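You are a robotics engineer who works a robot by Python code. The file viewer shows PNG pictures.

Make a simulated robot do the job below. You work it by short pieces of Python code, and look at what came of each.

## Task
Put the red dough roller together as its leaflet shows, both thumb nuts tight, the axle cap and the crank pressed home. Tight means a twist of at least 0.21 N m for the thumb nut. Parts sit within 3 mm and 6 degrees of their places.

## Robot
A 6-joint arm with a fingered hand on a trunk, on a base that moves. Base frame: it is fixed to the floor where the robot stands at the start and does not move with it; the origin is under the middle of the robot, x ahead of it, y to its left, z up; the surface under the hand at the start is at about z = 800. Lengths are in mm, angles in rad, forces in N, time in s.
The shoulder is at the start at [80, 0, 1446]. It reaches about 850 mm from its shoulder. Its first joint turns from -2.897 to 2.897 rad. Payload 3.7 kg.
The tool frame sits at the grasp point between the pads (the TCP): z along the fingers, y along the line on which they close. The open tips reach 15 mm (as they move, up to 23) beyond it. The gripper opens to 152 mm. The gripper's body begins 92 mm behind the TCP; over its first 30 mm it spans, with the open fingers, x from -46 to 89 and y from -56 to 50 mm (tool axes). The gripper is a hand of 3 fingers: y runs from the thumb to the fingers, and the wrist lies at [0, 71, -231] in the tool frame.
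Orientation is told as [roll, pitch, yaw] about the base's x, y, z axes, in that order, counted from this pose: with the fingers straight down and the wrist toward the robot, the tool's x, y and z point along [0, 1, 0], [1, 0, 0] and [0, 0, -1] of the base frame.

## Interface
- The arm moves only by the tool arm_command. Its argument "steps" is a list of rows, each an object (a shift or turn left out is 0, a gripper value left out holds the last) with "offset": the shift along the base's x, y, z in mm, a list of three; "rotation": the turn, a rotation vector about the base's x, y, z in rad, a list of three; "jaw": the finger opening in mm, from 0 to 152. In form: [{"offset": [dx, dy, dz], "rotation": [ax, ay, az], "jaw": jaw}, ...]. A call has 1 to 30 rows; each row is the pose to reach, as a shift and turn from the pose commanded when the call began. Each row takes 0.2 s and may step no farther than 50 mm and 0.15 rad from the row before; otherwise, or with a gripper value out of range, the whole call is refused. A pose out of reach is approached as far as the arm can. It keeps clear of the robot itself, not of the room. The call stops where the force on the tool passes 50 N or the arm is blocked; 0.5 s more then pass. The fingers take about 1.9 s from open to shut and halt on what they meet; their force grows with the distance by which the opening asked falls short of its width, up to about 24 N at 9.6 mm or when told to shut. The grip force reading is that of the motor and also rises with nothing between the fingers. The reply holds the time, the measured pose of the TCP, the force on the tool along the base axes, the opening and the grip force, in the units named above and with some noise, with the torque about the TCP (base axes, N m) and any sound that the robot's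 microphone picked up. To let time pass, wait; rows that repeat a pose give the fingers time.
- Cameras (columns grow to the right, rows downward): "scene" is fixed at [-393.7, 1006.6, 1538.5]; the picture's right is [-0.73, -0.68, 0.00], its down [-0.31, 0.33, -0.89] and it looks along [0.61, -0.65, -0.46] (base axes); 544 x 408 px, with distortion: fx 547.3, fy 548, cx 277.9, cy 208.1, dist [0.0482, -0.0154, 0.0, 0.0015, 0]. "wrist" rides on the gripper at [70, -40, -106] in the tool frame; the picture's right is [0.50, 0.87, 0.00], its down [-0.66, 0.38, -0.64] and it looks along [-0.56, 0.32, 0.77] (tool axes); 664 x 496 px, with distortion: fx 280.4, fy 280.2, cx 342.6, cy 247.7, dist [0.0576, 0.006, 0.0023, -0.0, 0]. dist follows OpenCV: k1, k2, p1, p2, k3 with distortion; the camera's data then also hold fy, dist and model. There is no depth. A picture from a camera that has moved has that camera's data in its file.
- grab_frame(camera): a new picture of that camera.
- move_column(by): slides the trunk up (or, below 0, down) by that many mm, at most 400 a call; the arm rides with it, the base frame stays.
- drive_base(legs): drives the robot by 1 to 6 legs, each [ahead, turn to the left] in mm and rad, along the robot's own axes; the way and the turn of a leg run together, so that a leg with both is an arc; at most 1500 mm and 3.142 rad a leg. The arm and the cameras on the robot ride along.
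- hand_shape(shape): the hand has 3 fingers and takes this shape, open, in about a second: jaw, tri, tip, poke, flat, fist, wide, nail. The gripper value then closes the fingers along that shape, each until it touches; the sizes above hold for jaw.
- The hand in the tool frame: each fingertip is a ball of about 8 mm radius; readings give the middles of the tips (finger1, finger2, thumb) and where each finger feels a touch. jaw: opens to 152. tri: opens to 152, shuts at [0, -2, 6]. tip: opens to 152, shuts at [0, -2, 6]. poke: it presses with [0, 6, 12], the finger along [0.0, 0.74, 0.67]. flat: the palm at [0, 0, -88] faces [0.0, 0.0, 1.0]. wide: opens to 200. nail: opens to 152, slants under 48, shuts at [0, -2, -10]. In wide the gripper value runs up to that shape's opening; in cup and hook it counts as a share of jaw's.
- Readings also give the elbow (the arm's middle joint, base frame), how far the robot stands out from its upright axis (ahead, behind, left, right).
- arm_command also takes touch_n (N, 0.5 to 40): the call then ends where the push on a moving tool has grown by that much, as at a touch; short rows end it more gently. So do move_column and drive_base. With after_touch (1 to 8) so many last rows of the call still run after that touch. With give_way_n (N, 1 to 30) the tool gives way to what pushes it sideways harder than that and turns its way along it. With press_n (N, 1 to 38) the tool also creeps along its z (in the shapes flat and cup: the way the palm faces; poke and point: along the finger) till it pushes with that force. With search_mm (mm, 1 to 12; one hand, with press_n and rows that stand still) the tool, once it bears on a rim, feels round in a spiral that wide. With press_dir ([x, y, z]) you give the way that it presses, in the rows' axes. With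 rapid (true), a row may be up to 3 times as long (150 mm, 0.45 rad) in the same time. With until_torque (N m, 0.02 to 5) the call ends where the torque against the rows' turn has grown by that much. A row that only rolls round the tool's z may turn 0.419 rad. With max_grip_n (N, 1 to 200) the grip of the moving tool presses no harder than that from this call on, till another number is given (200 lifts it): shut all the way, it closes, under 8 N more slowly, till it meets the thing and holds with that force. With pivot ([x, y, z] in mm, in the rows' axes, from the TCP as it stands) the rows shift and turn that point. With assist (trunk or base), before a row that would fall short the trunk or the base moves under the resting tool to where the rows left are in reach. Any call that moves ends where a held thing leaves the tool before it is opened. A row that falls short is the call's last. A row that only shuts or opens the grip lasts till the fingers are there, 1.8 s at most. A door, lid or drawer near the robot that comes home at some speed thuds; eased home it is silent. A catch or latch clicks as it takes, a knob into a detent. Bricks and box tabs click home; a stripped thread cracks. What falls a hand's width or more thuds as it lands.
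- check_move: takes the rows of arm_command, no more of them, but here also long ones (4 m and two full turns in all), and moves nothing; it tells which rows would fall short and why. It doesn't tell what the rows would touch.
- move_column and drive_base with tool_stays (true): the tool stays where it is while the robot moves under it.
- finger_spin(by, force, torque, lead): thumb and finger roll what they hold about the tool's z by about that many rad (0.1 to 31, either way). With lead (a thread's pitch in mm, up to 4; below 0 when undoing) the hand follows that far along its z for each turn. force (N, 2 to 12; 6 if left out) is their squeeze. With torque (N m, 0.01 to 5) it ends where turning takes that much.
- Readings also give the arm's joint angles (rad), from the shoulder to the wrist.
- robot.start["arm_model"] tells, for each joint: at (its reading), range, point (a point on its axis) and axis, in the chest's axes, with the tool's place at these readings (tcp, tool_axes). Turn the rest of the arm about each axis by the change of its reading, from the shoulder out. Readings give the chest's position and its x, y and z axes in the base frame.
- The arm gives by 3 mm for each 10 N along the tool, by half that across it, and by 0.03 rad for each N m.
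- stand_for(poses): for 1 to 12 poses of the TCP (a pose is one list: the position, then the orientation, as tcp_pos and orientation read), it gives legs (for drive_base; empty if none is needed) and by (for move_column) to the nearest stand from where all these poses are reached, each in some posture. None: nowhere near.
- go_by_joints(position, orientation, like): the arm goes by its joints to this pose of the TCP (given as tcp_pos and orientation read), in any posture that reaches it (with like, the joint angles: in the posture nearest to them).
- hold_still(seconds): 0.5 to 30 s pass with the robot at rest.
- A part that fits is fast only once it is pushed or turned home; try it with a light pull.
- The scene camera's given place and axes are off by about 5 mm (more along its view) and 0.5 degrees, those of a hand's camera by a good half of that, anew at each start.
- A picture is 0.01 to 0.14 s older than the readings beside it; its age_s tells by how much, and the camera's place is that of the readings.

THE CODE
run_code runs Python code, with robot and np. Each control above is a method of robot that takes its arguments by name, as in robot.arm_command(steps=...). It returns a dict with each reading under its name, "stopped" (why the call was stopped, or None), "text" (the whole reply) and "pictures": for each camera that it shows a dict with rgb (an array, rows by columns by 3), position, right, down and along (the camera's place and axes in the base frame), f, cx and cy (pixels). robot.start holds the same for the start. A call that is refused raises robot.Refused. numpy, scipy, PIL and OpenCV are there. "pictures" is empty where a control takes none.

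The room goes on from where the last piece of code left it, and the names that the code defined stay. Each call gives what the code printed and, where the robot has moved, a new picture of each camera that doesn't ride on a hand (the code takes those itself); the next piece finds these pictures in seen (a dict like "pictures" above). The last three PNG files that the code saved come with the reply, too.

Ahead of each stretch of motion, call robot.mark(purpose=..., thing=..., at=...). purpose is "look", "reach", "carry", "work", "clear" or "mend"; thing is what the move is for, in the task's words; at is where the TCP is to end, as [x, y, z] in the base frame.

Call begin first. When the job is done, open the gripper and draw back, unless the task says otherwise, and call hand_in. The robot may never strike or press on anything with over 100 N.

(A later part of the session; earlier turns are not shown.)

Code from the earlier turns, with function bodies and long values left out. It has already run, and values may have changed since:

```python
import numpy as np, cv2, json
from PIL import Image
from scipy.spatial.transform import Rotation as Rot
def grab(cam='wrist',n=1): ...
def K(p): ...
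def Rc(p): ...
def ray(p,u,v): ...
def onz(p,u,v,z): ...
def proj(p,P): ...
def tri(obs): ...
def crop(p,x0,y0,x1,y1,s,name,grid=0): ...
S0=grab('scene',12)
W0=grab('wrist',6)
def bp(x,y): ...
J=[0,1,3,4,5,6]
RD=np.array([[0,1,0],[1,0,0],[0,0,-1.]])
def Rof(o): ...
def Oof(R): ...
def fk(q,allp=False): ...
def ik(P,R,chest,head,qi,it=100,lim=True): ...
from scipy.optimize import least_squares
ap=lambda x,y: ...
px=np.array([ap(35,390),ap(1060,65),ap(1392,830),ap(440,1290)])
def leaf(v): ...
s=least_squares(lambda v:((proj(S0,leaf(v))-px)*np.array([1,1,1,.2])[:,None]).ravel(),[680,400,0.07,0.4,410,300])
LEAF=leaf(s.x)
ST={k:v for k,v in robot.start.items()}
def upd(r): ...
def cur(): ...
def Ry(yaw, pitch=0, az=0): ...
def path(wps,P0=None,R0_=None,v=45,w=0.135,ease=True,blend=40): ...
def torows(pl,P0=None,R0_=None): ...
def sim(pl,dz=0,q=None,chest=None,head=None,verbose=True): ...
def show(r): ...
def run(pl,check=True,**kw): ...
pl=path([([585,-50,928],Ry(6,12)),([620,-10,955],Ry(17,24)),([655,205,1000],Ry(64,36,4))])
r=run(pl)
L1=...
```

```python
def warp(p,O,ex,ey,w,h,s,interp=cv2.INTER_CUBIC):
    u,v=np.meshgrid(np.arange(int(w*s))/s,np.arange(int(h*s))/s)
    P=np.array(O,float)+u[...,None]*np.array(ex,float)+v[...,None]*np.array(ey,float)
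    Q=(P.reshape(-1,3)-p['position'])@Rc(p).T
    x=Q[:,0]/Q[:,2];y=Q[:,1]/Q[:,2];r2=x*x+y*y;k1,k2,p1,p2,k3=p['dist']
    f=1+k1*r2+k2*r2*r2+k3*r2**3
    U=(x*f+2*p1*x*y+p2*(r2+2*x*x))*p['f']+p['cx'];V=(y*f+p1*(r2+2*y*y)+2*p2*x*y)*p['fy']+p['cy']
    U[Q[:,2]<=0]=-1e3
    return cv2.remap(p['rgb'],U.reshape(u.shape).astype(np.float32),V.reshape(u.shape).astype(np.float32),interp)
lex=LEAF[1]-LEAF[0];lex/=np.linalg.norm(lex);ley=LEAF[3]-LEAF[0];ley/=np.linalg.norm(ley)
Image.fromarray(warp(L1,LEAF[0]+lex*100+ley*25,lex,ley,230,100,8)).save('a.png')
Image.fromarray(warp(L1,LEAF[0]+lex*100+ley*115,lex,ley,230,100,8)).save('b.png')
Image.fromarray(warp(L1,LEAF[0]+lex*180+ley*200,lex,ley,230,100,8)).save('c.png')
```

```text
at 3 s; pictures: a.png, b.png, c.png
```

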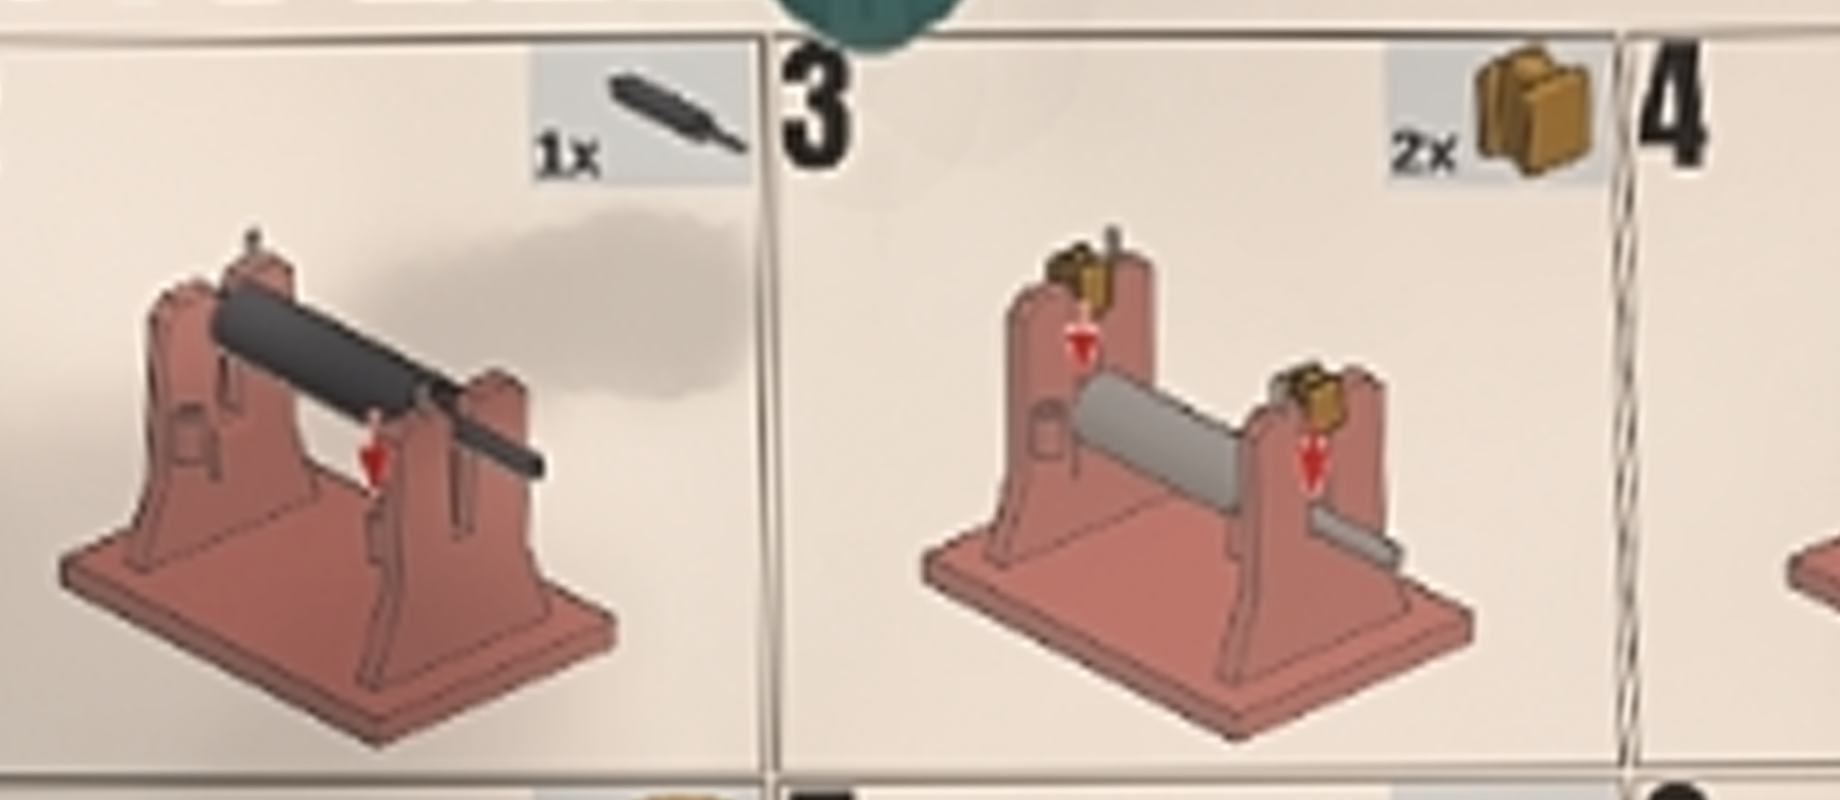

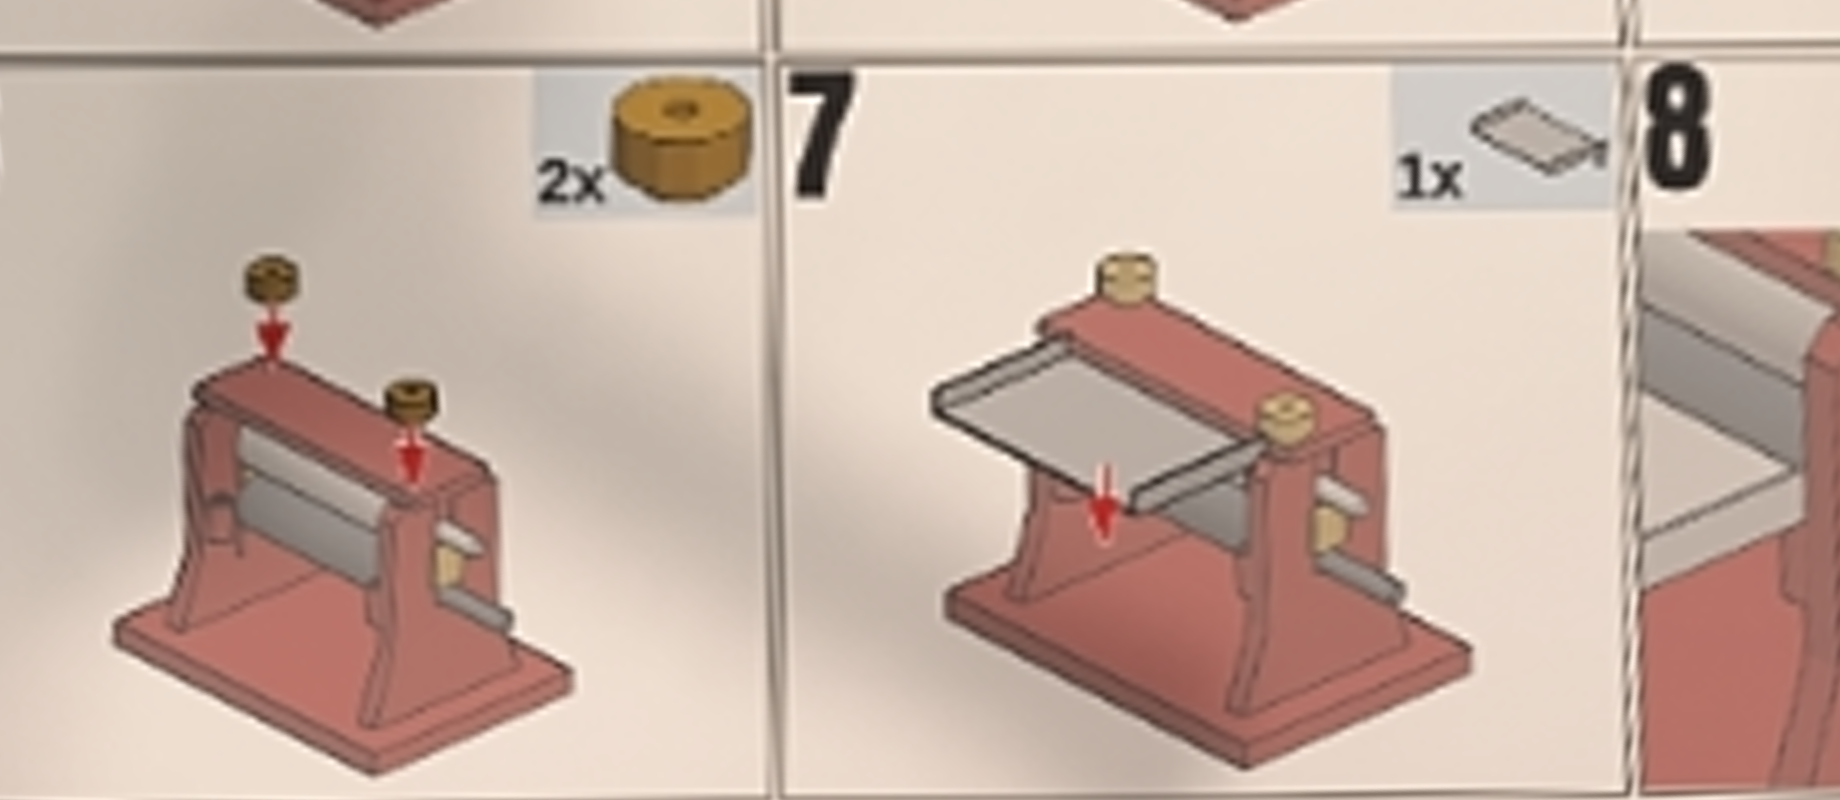

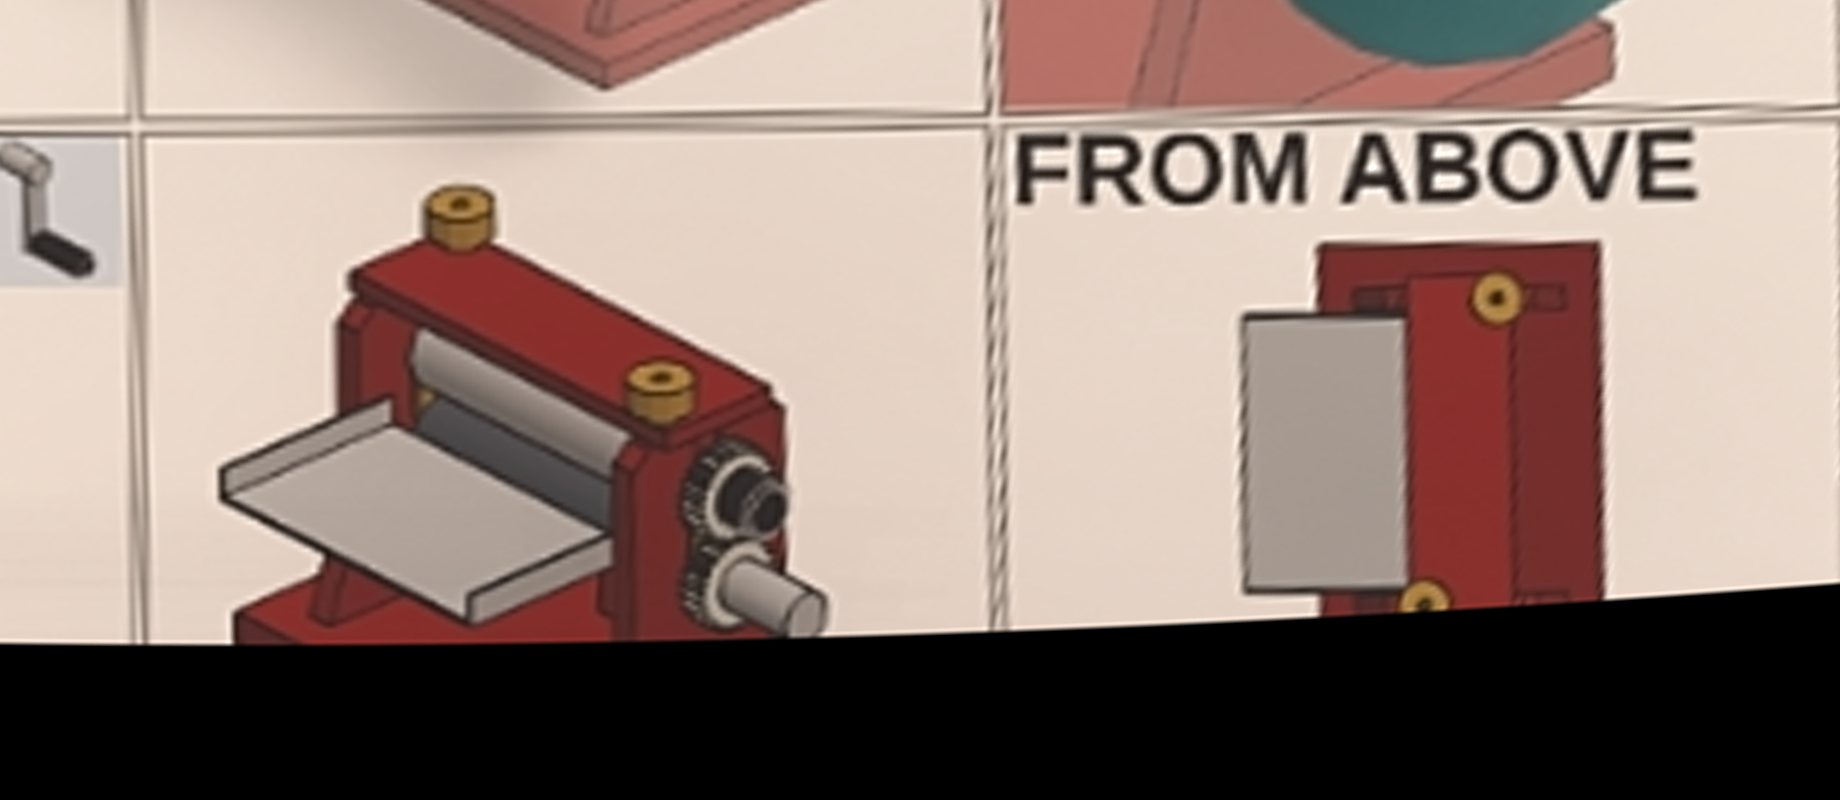

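```python
plA=path([([570,225,985],Ry(64,15,4))])
o=sim(plA)
plB=path([([585,290,1030],Ry(0,22,25)),([560,380,1080],Ry(-60,10,35)),([531,445,1110],Ry(-116,0))],P0=plA[-1][0],R0_=plA[-1][1])
o=sim(plB,q=o[-1][0])
```

```text
[639. 208. 997.] [-0.52  0.79  0.83 -0.61 -1.74 -0.49] err 0 0.00 elb [ 313.  133. 1232.] wr [ 541.  263. 1211.]
[611. 215. 992.] [-0.54  0.81  0.82 -0.56 -1.84 -0.54] err 0 0.00 elb [ 314.  138. 1236.] wr [ 540.  272. 1216.]
[583. 222. 987.] [-0.55  0.83  0.78 -0.52 -1.93 -0.58] err 0 0.00 elb [ 316.  143. 1242.] wr [ 540.  280. 1217.]
[570. 225. 985.] [-0.56  0.85  0.75 -0.5  -1.96 -0.59] err 0 0.00 elb [ 317.  146. 1246.] wr [ 540.  284. 1217.]
[571. 229. 988.] [-0.55  0.87  0.72 -0.44 -1.97 -0.52] err 0 0.00 elb [ 321.  147. 1252.] wr [ 545.  283. 1221.]
[573. 237. 993.] [-0.54  0.9   0.69 -0.35 -1.98 -0.39] err 0 0.00 elb [ 328.  147. 1261.] wr [ 554.  281. 1229.]
[574. 244. 998.] [-0.53  0.92  0.66 -0.25 -1.99 -0.27] err 0 0.00 elb [ 334.  147. 1268.] wr [ 561.  278. 1237.]
[ 576.  252. 1004.] [-0.52  0.94  0.65 -0.16 -2.   -0.14] err 0 0.00 elb [ 338.  145. 1273.] wr [ 567.  274. 1244.]
[ 578.  260. 1009.] [-0.51  0.95  0.66 -0.06 -2.   -0.02] err 0 0.00 elb [ 341.  143. 1275.] wr [ 571.  270. 1250.]
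[ 580.  267. 1014.] [-0.5   0.94  0.69  0.04 -2.    0.11] err 0 0.00 elb [ 342.  140. 1274.] wr [ 574.  265. 1255.]
[ 581.  275. 1019.] [-0.49  0.94  0.72  0.13 -2.    0.24] err 0 0.00 elb [ 342.  137. 1272.] wr [ 575.  260. 1260.]
[ 583.  282. 1025.] [-0.48  0.92  0.77  0.22 -1.99  0.37] err 0 0.00 elb [ 340.  134. 1268.] wr [ 575.  256. 1264.]
[ 585.  290. 1030.] [-0.47  0.9   0.82  0.31 -1.96  0.5 ] err 0 0.00 elb [ 338.  132. 1262.] wr [ 573.  252. 1268.]
[ 582.  301. 1036.] [-0.48  0.93  0.79  0.38 -1.94  0.65] err 0 0.00 elb [ 341.  136. 1269.] wr [ 574.  258. 1273.]
[ 579.  312. 1042.] [-0.49  0.95  0.77  0.45 -1.9   0.79] err 0 0.00 elb [ 342.  140. 1275.] wr [ 575.  264. 1279.]
[ 576.  323. 1049.] [-0.5   0.96  0.76  0.51 -1.86  0.93] err 0 0.00 elb [ 344.  143. 1280.] wr [ 575.  270. 1284.]
[ 573.  335. 1055.] [-0.51  0.97  0.75  0.57 -1.81  1.07] err 0 0.00 elb [ 344.  147. 1283.] wr [ 574.  275. 1289.]
[ 569.  346. 1061.] [-0.52  0.98  0.75  0.62 -1.76  1.21] err 0 0.00 elb [ 344.  150. 1285.] wr [ 573.  280. 1293.]
[ 566.  357. 1067.] [-0.53  0.98  0.76  0.66 -1.7   1.34] err 0 0.00 elb [ 343.  153. 1286.] wr [ 570.  285. 1298.]
[ 563.  368. 1074.] [-0.54  0.98  0.78  0.69 -1.64  1.48] err 0 0.00 elb [ 341.  155. 1286.] wr [ 567.  291. 1302.]
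[ 560.  380. 1080.] [-0.55  0.98  0.8   0.71 -1.58  1.61] err 0 0.00 elb [ 339.  158. 1285.] wr [ 563.  296. 1306.]
[ 556.  388. 1084.] [-0.57  0.97  0.84  0.68 -1.53  1.76] err 0 0.00 elb [ 333.  163. 1281.] wr [ 554.  305. 1310.]
[ 552.  397. 1088.] [-0.6   0.96  0.88  0.64 -1.47  1.91] err 0 0.00 elb [ 328.  168. 1279.] wr [ 544.  315. 1315.]
[ 548.  406. 1092.] [-0.62  0.96  0.9   0.59 -1.42  2.06] err 0 0.00 elb [ 323.  174. 1278.] wr [ 535.  326. 1319.]
[ 544.  415. 1096.] [-0.65  0.96  0.91  0.53 -1.36  2.22] err 0 0.00 elb [ 319.  181. 1279.] wr [ 527.  337. 1324.]
[ 541.  424. 1100.] [-0.68  0.97  0.92  0.46 -1.32  2.37] err 0 0.00 elb [ 315.  188. 1281.] wr [ 518.  350. 1329.]
[ 537.  432. 1104.] [-0.7   0.98  0.91  0.38 -1.28  2.53] err 0 0.00 elb [ 312.  195. 1285.] wr [ 510.  362. 1333.]
[ 533.  441. 1108.] [-0.73  1.    0.88  0.29 -1.24  2.69] err 0 0.00 elb [ 309.  203. 1291.] wr [ 503.  375. 1338.]
[ 531.  445. 1110.] [-0.74  1.01  0.87  0.26 -1.23  2.76] err 0 0.00 elb [ 308.  207. 1294.] wr [ 500.  381. 1341.]
at 3 s; pictures: none, as the robot has not moved
```

```python
robot.mark(purpose='look',thing='leaflet and parts',at=[565,228,975])
r=run(path([([565,228,975],Ry(64,15,4))]))
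if r:
    L2=grab('wrist',8); Image.fromarray(L2['rgb'][::-1,::-1]).resize((1992,1488),Image.LANCZOS).save('w.png')
    Image.fromarray(warp(L2,LEAF[0],lex,ley,426,306,4)).save('a.png')
```

```text
t 4.2 stop None P [566.0, 230.8, 976.8] O [-0.227, -0.133, 1.13] F [0.0, 0.2, -0.2] T [0.0, 0.04, 0.0] w 152.0 g 0.0 q [-0.567, 0.845, 0.0, 0.717, -0.483, -1.932, -0.555] chest [0.2, -0.5, 1445.9]
at 4 s; pictures: scene, w.png, a.png
```

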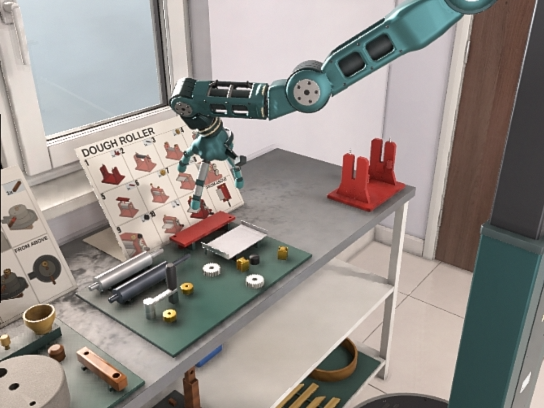

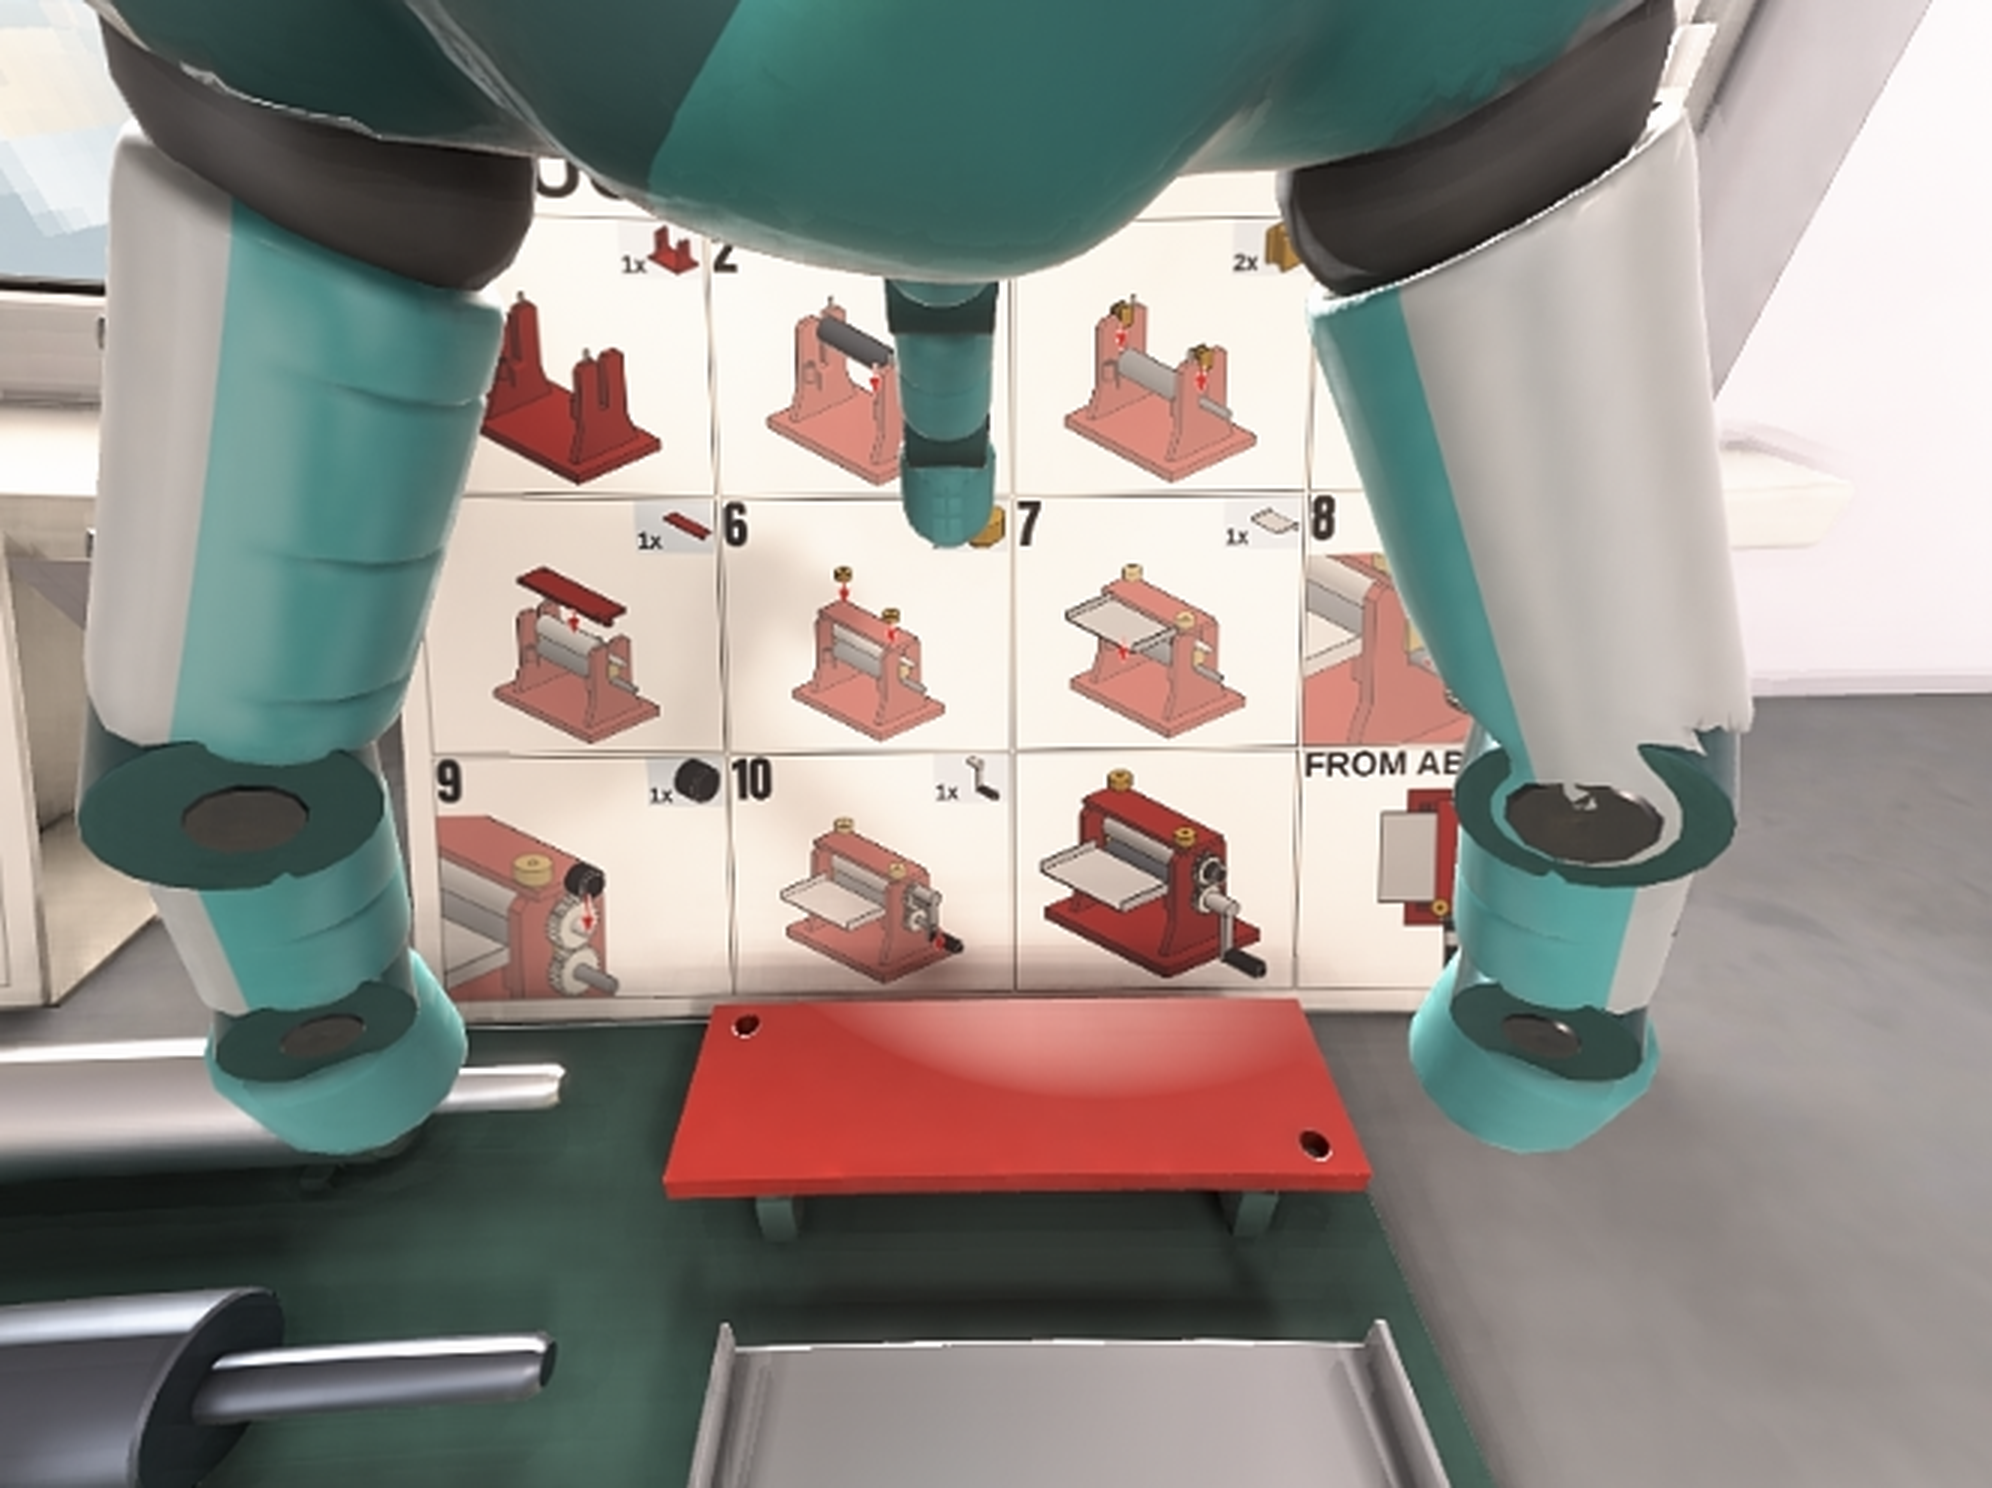

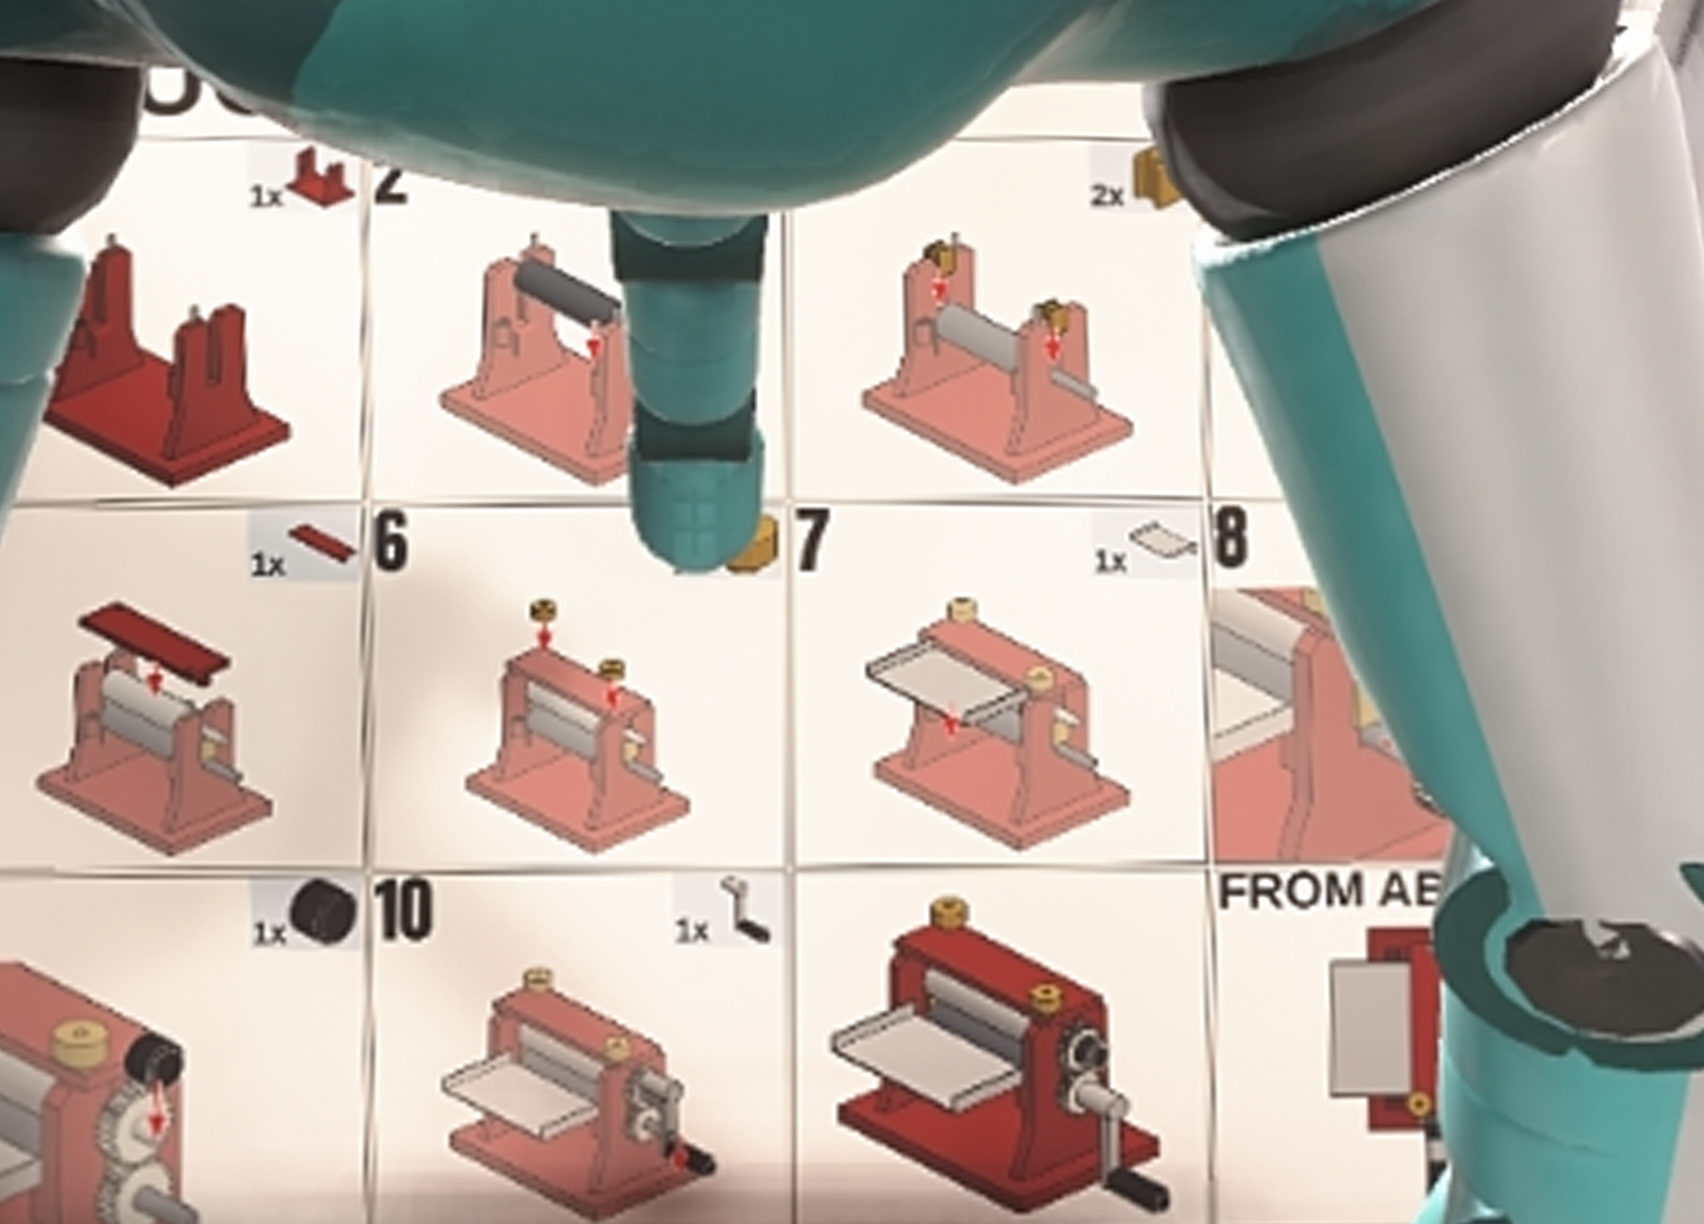

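```python
ps=[robot.grab_frame(camera='wrist') for i in range(5)]
print(ps[0]['text'],ps[0]['taken'])
P,R=cur()
for q in ps:
    p=q['pictures']['wrist']; print(p['position'],R.T@(p['position']-P),R.T@p['right'],R.T@p['along'])
np.set_printoptions(precision=4)
for p,(P,R) in [(W0,(np.array(robot.start['tcp_pos']),Rof(robot.start['orientation']))),(L1,(np.array([654.1, 204.1, 1000.2]),Rof([-0.566, -0.296, 1.205]))),(L2,cur())]:
    print(R.T@(p['position']-P),(Rc(p)@R).ravel())
np.set_printoptions(precision=2)
crop(L2['rgb'][::-1,::-1],130,240,440,340,6,'a.png')
```

```text
taken 
[ 460.8  225.3 1057.6] [  70.91  -38.7  -105.36] [ 0.5   0.87 -0.  ] [-0.56  0.32  0.76]
[ 460.8  225.3 1057.6] [  70.91  -38.7  -105.36] [ 0.5   0.87 -0.  ] [-0.56  0.32  0.76]
[ 460.8  225.3 1057.6] [  70.91  -38.7  -105.36] [ 0.5   0.87 -0.  ] [-0.56  0.32  0.76]
[ 460.8  225.3 1057.6] [  70.91  -38.7  -105.36] [ 0.5   0.87 -0.  ] [-0.56  0.32  0.76]
[ 460.8  225.3 1057.6] [  70.91  -38.7  -105.36] [ 0.5   0.87 -0.  ] [-0.56  0.32  0.76]
[  70.4609  -39.0638 -106.7391] [ 0.5007  0.8656  0.0025 -0.6613  0.3843 -0.6442 -0.5586  0.3209  0.7648]
[  68.2327  -38.0009 -108.2361] [ 0.4993  0.8664  0.001  -0.6625  0.3826 -0.644  -0.5584  0.3209  0.765 ]
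[  70.905   -38.7038 -105.3586] [ 0.5014  0.8652 -0.0008 -0.6616  0.3828 -0.6448 -0.5575  0.3238  0.7644]
at 4 s; pictures: a.png
```

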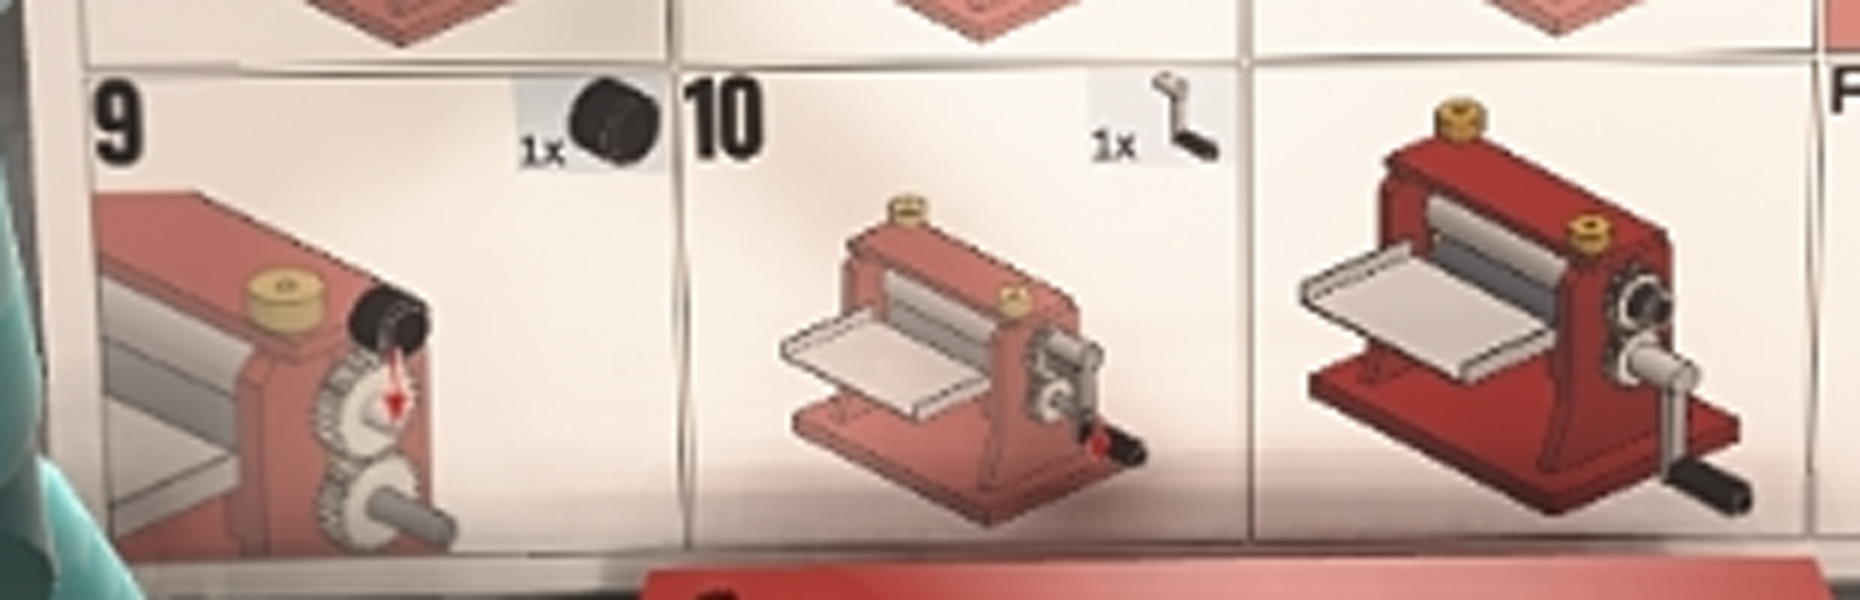

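```python
np.set_printoptions(precision=2)
CT=np.array([70.,-39.6,-106.3])
_M=np.array([[0.5003,0.8659,0.001],[-0.6618,0.3832,-0.6443],[-0.5582,0.3219,0.7647]]);u,_,vt=np.linalg.svd(_M);CR=u@vt   # camera axes in tool axes (rows)
def tool_of(p):
    R=Rc(p).T@CR; return np.array(p['position'])-R@CT,R
SAMP=[]
def cur():
    p=robot.grab_frame(camera='wrist')['pictures']['wrist']; return tool_of(p)
def show(r):
    upd(r); P,R=cur()
    if 'tcp_pos' in r: SAMP.append((R.T@(np.array(r['tcp_pos'])-P),Rot.from_matrix(R.T@Rof(r['orientation'])).as_rotvec()))
    print('t',r.get('time_s'),'stop',r.get('stopped'),'Pcam',P,'Ocam',np.degrees(Oof(R)),'P',r.get('tcp_pos'),'F',r.get('contact_force'),'T',r.get('wrist_torque'),'w',r.get('gripper_width'),'g',r.get('grip_force'),'q',np.round(np.array(r.get('joint angles'))[J],2),'chest',r.get('chest position'))
    known=('time_s','tcp_pos','orientation','contact_force','wrist_torque','gripper_width','grip_force','shape','fingertips','joint angles','elbow','joints allow','trunk travel','robot x','stands out','chest')
    for l in r['text'].split('\n'):
        if l and not l.startswith(known): print('   >',l)
def view(p,name='w.png',s=2.5):
    Image.fromarray(p['rgb'][::-1,::-1]).resize((int(664*s),int(496*s)),Image.LANCZOS).save(name)
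robot.mark(purpose='reach',thing='dark roller',at=[531,445,1110])
r=run(path([([580,262,1005],Ry(25,20,15))]))
if r:
    L3=grab('wrist',8); view(L3,'a.png')
    Image.fromarray(warp(L3,LEAF[0]+lex*300+ley*20,lex,ley,130,290,5)).save('b.png')
    r=run(path([([585,290,1030],Ry(0,22,25)),([560,380,1070],Ry(-70,8,35))]))
    if r:
        L4=grab('wrist',8); view(L4,'c.png')
```

```text
t 5.8 stop None Pcam [ 579.75  260.36 1005.12] Ocam [ -3.52 -19.55  25.55] P [578.6, 258.7, 1004.3] F [-0.8, 0.4, -0.2] T [0.01, -0.04, 0.01] w 152.0 g 0.0 q [-0.51  0.91  0.73 -0.03 -2.    0.09] chest [0.2, -0.4, 1445.9]
t 9.2 stop None Pcam [ 559.39  380.79 1069.1 ] Ocam [  7.73   2.22 -69.75] P [559.0, 378.8, 1069.0] F [0.2, 0.2, 0.6] T [0.0, 0.03, -0.03] w 152.0 g 0.2 q [-0.55  0.95  0.83  0.7  -1.49  1.77] chest [0.3, -0.4, 1445.9]
at 9 s; pictures: scene, a.png, b.png, c.png
```

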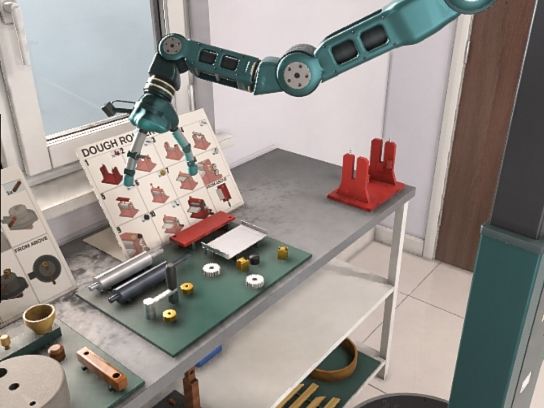

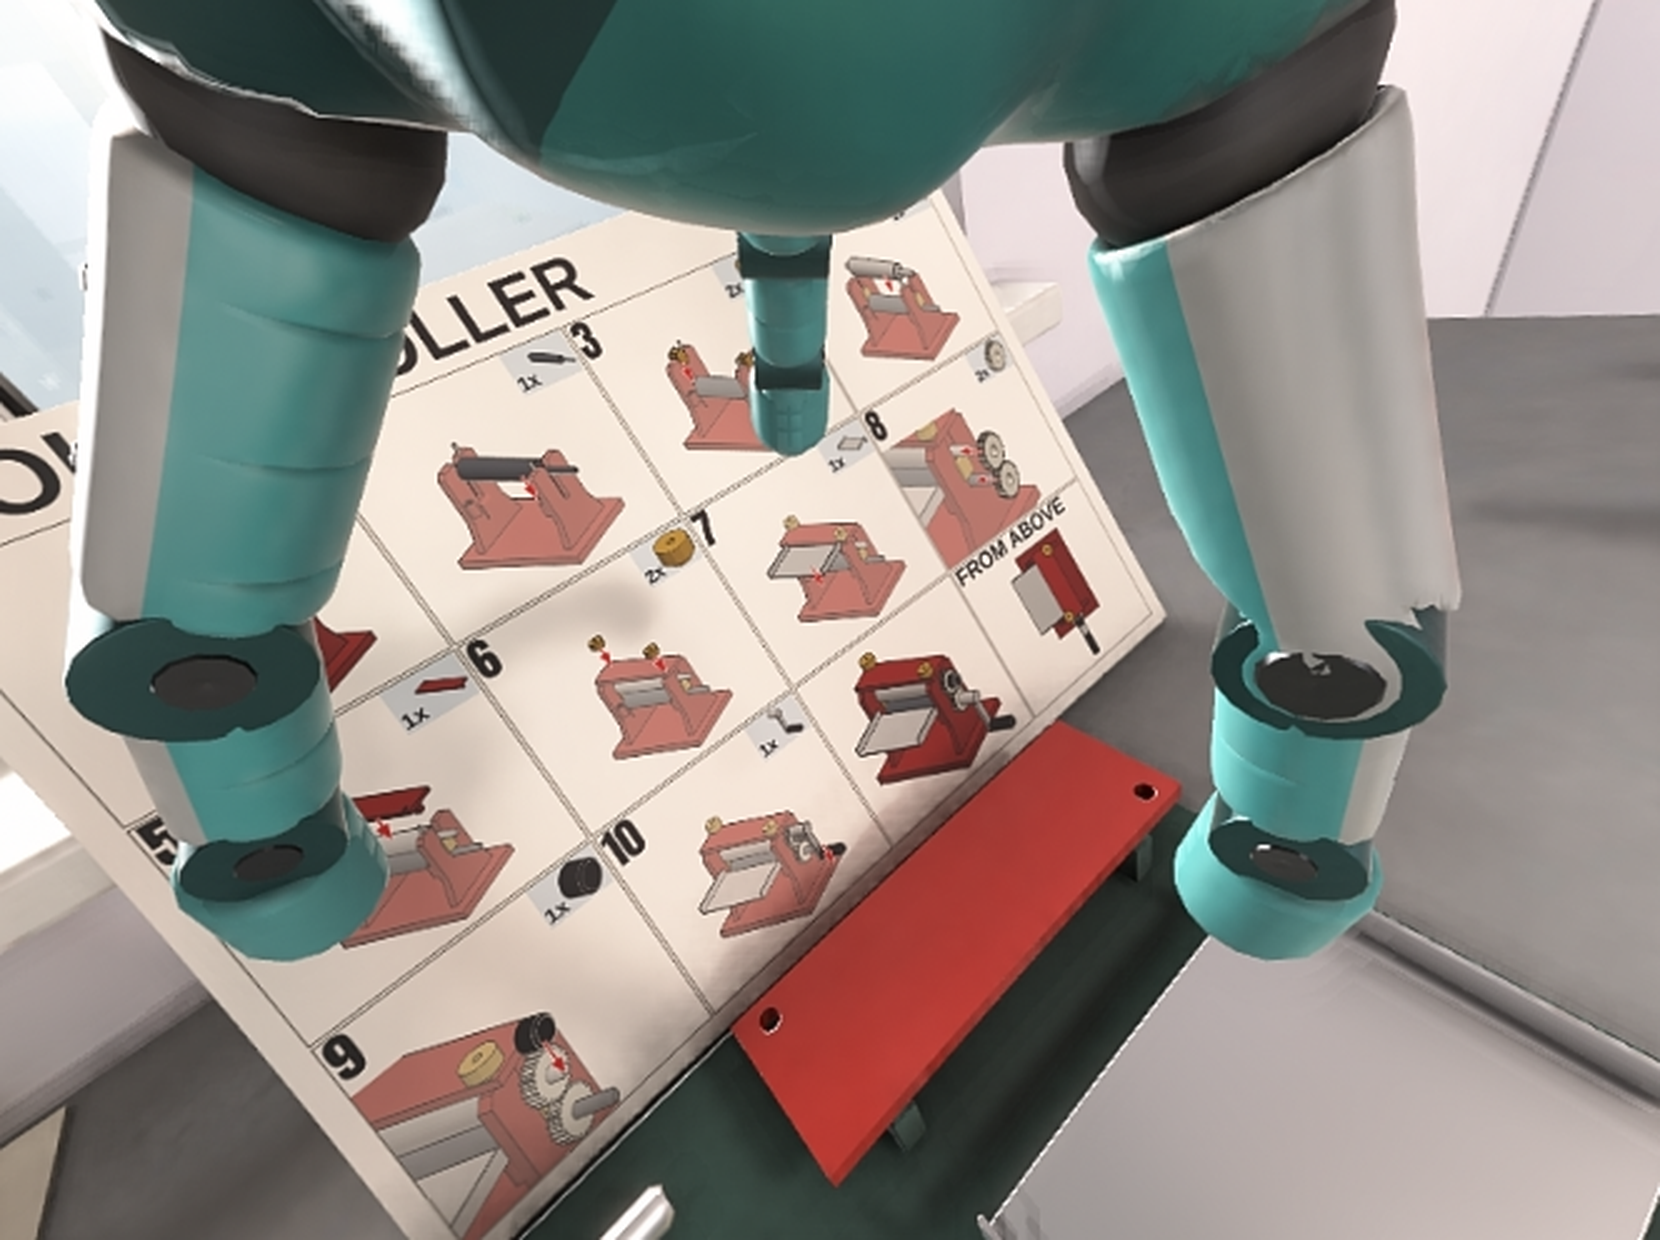

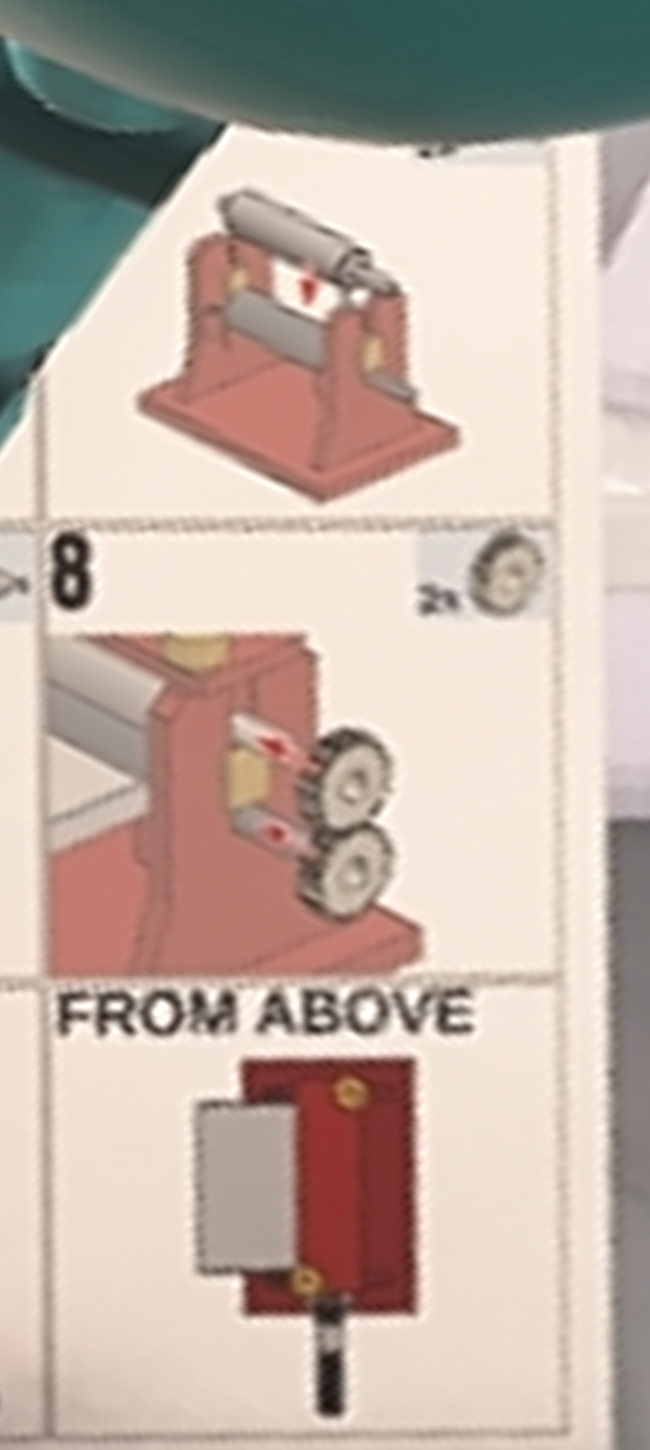

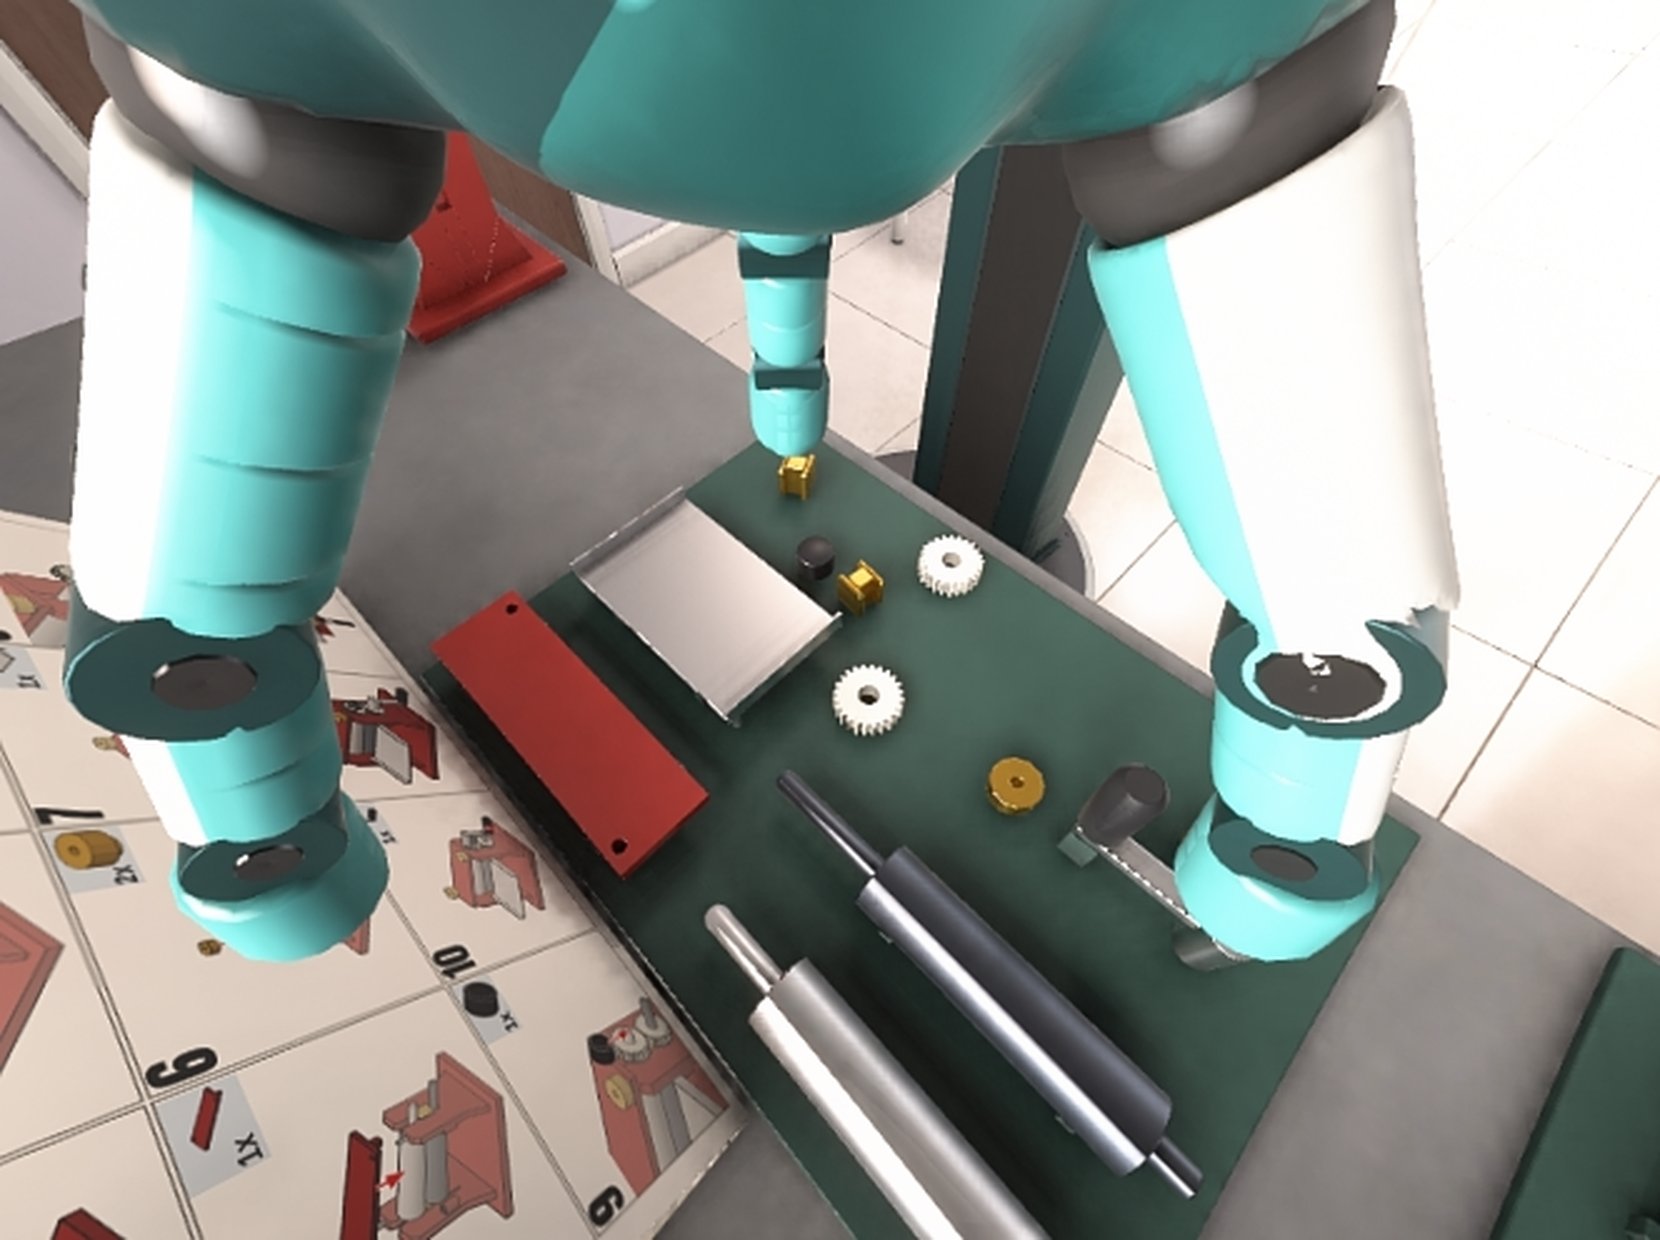

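```python
def vp(x,y,s=2.5): return (663-(x/s-.5),495-(y/s-.5))
print(onz(L4,*vp(883,875),828),onz(L4,*vp(1147,1148),828),onz(L4,*vp(786,778),828))
r=run(path([([528,462,1085],Ry(-116,0))]))
if r:
    L5=grab('wrist',8); view(L5,'a.png')
    show(robot.move_column(by=-170))
    L6=grab('wrist',8); view(L6,'b.png')
```

```text
[527.56 390.61 828.  ] [518.77 529.28 828.  ] [532.65 322.28 828.  ]
t 11.2 stop None Pcam [ 527.56  461.1  1085.57] Ocam [   0.45   -0.03 -115.87] P [525.7, 459.2, 1083.8] F [-0.3, -0.3, 0.4] T [-0.02, 0.01, 0.0] w 152.0 g 0.0 q [-0.76  1.03  0.73  0.25 -1.1   2.75] chest [0.2, -0.1, 1445.9]
t 13.9 stop None Pcam [527.92 462.18 915.  ] Ocam [   0.38    0.06 -115.86] P [528.0, 459.2, 915.2] F [0.0, -0.1, 0.6] T [-0.01, 0.05, 0.02] w 152.0 g 0.0 q [-0.76  1.03  0.72  0.25 -1.1   2.74] chest [-0.2, 0.1, 1276.6]
   > touch: [-, [-76.6, 47.8, 13.1], -]
at 14 s; pictures: scene, a.png, b.png
```

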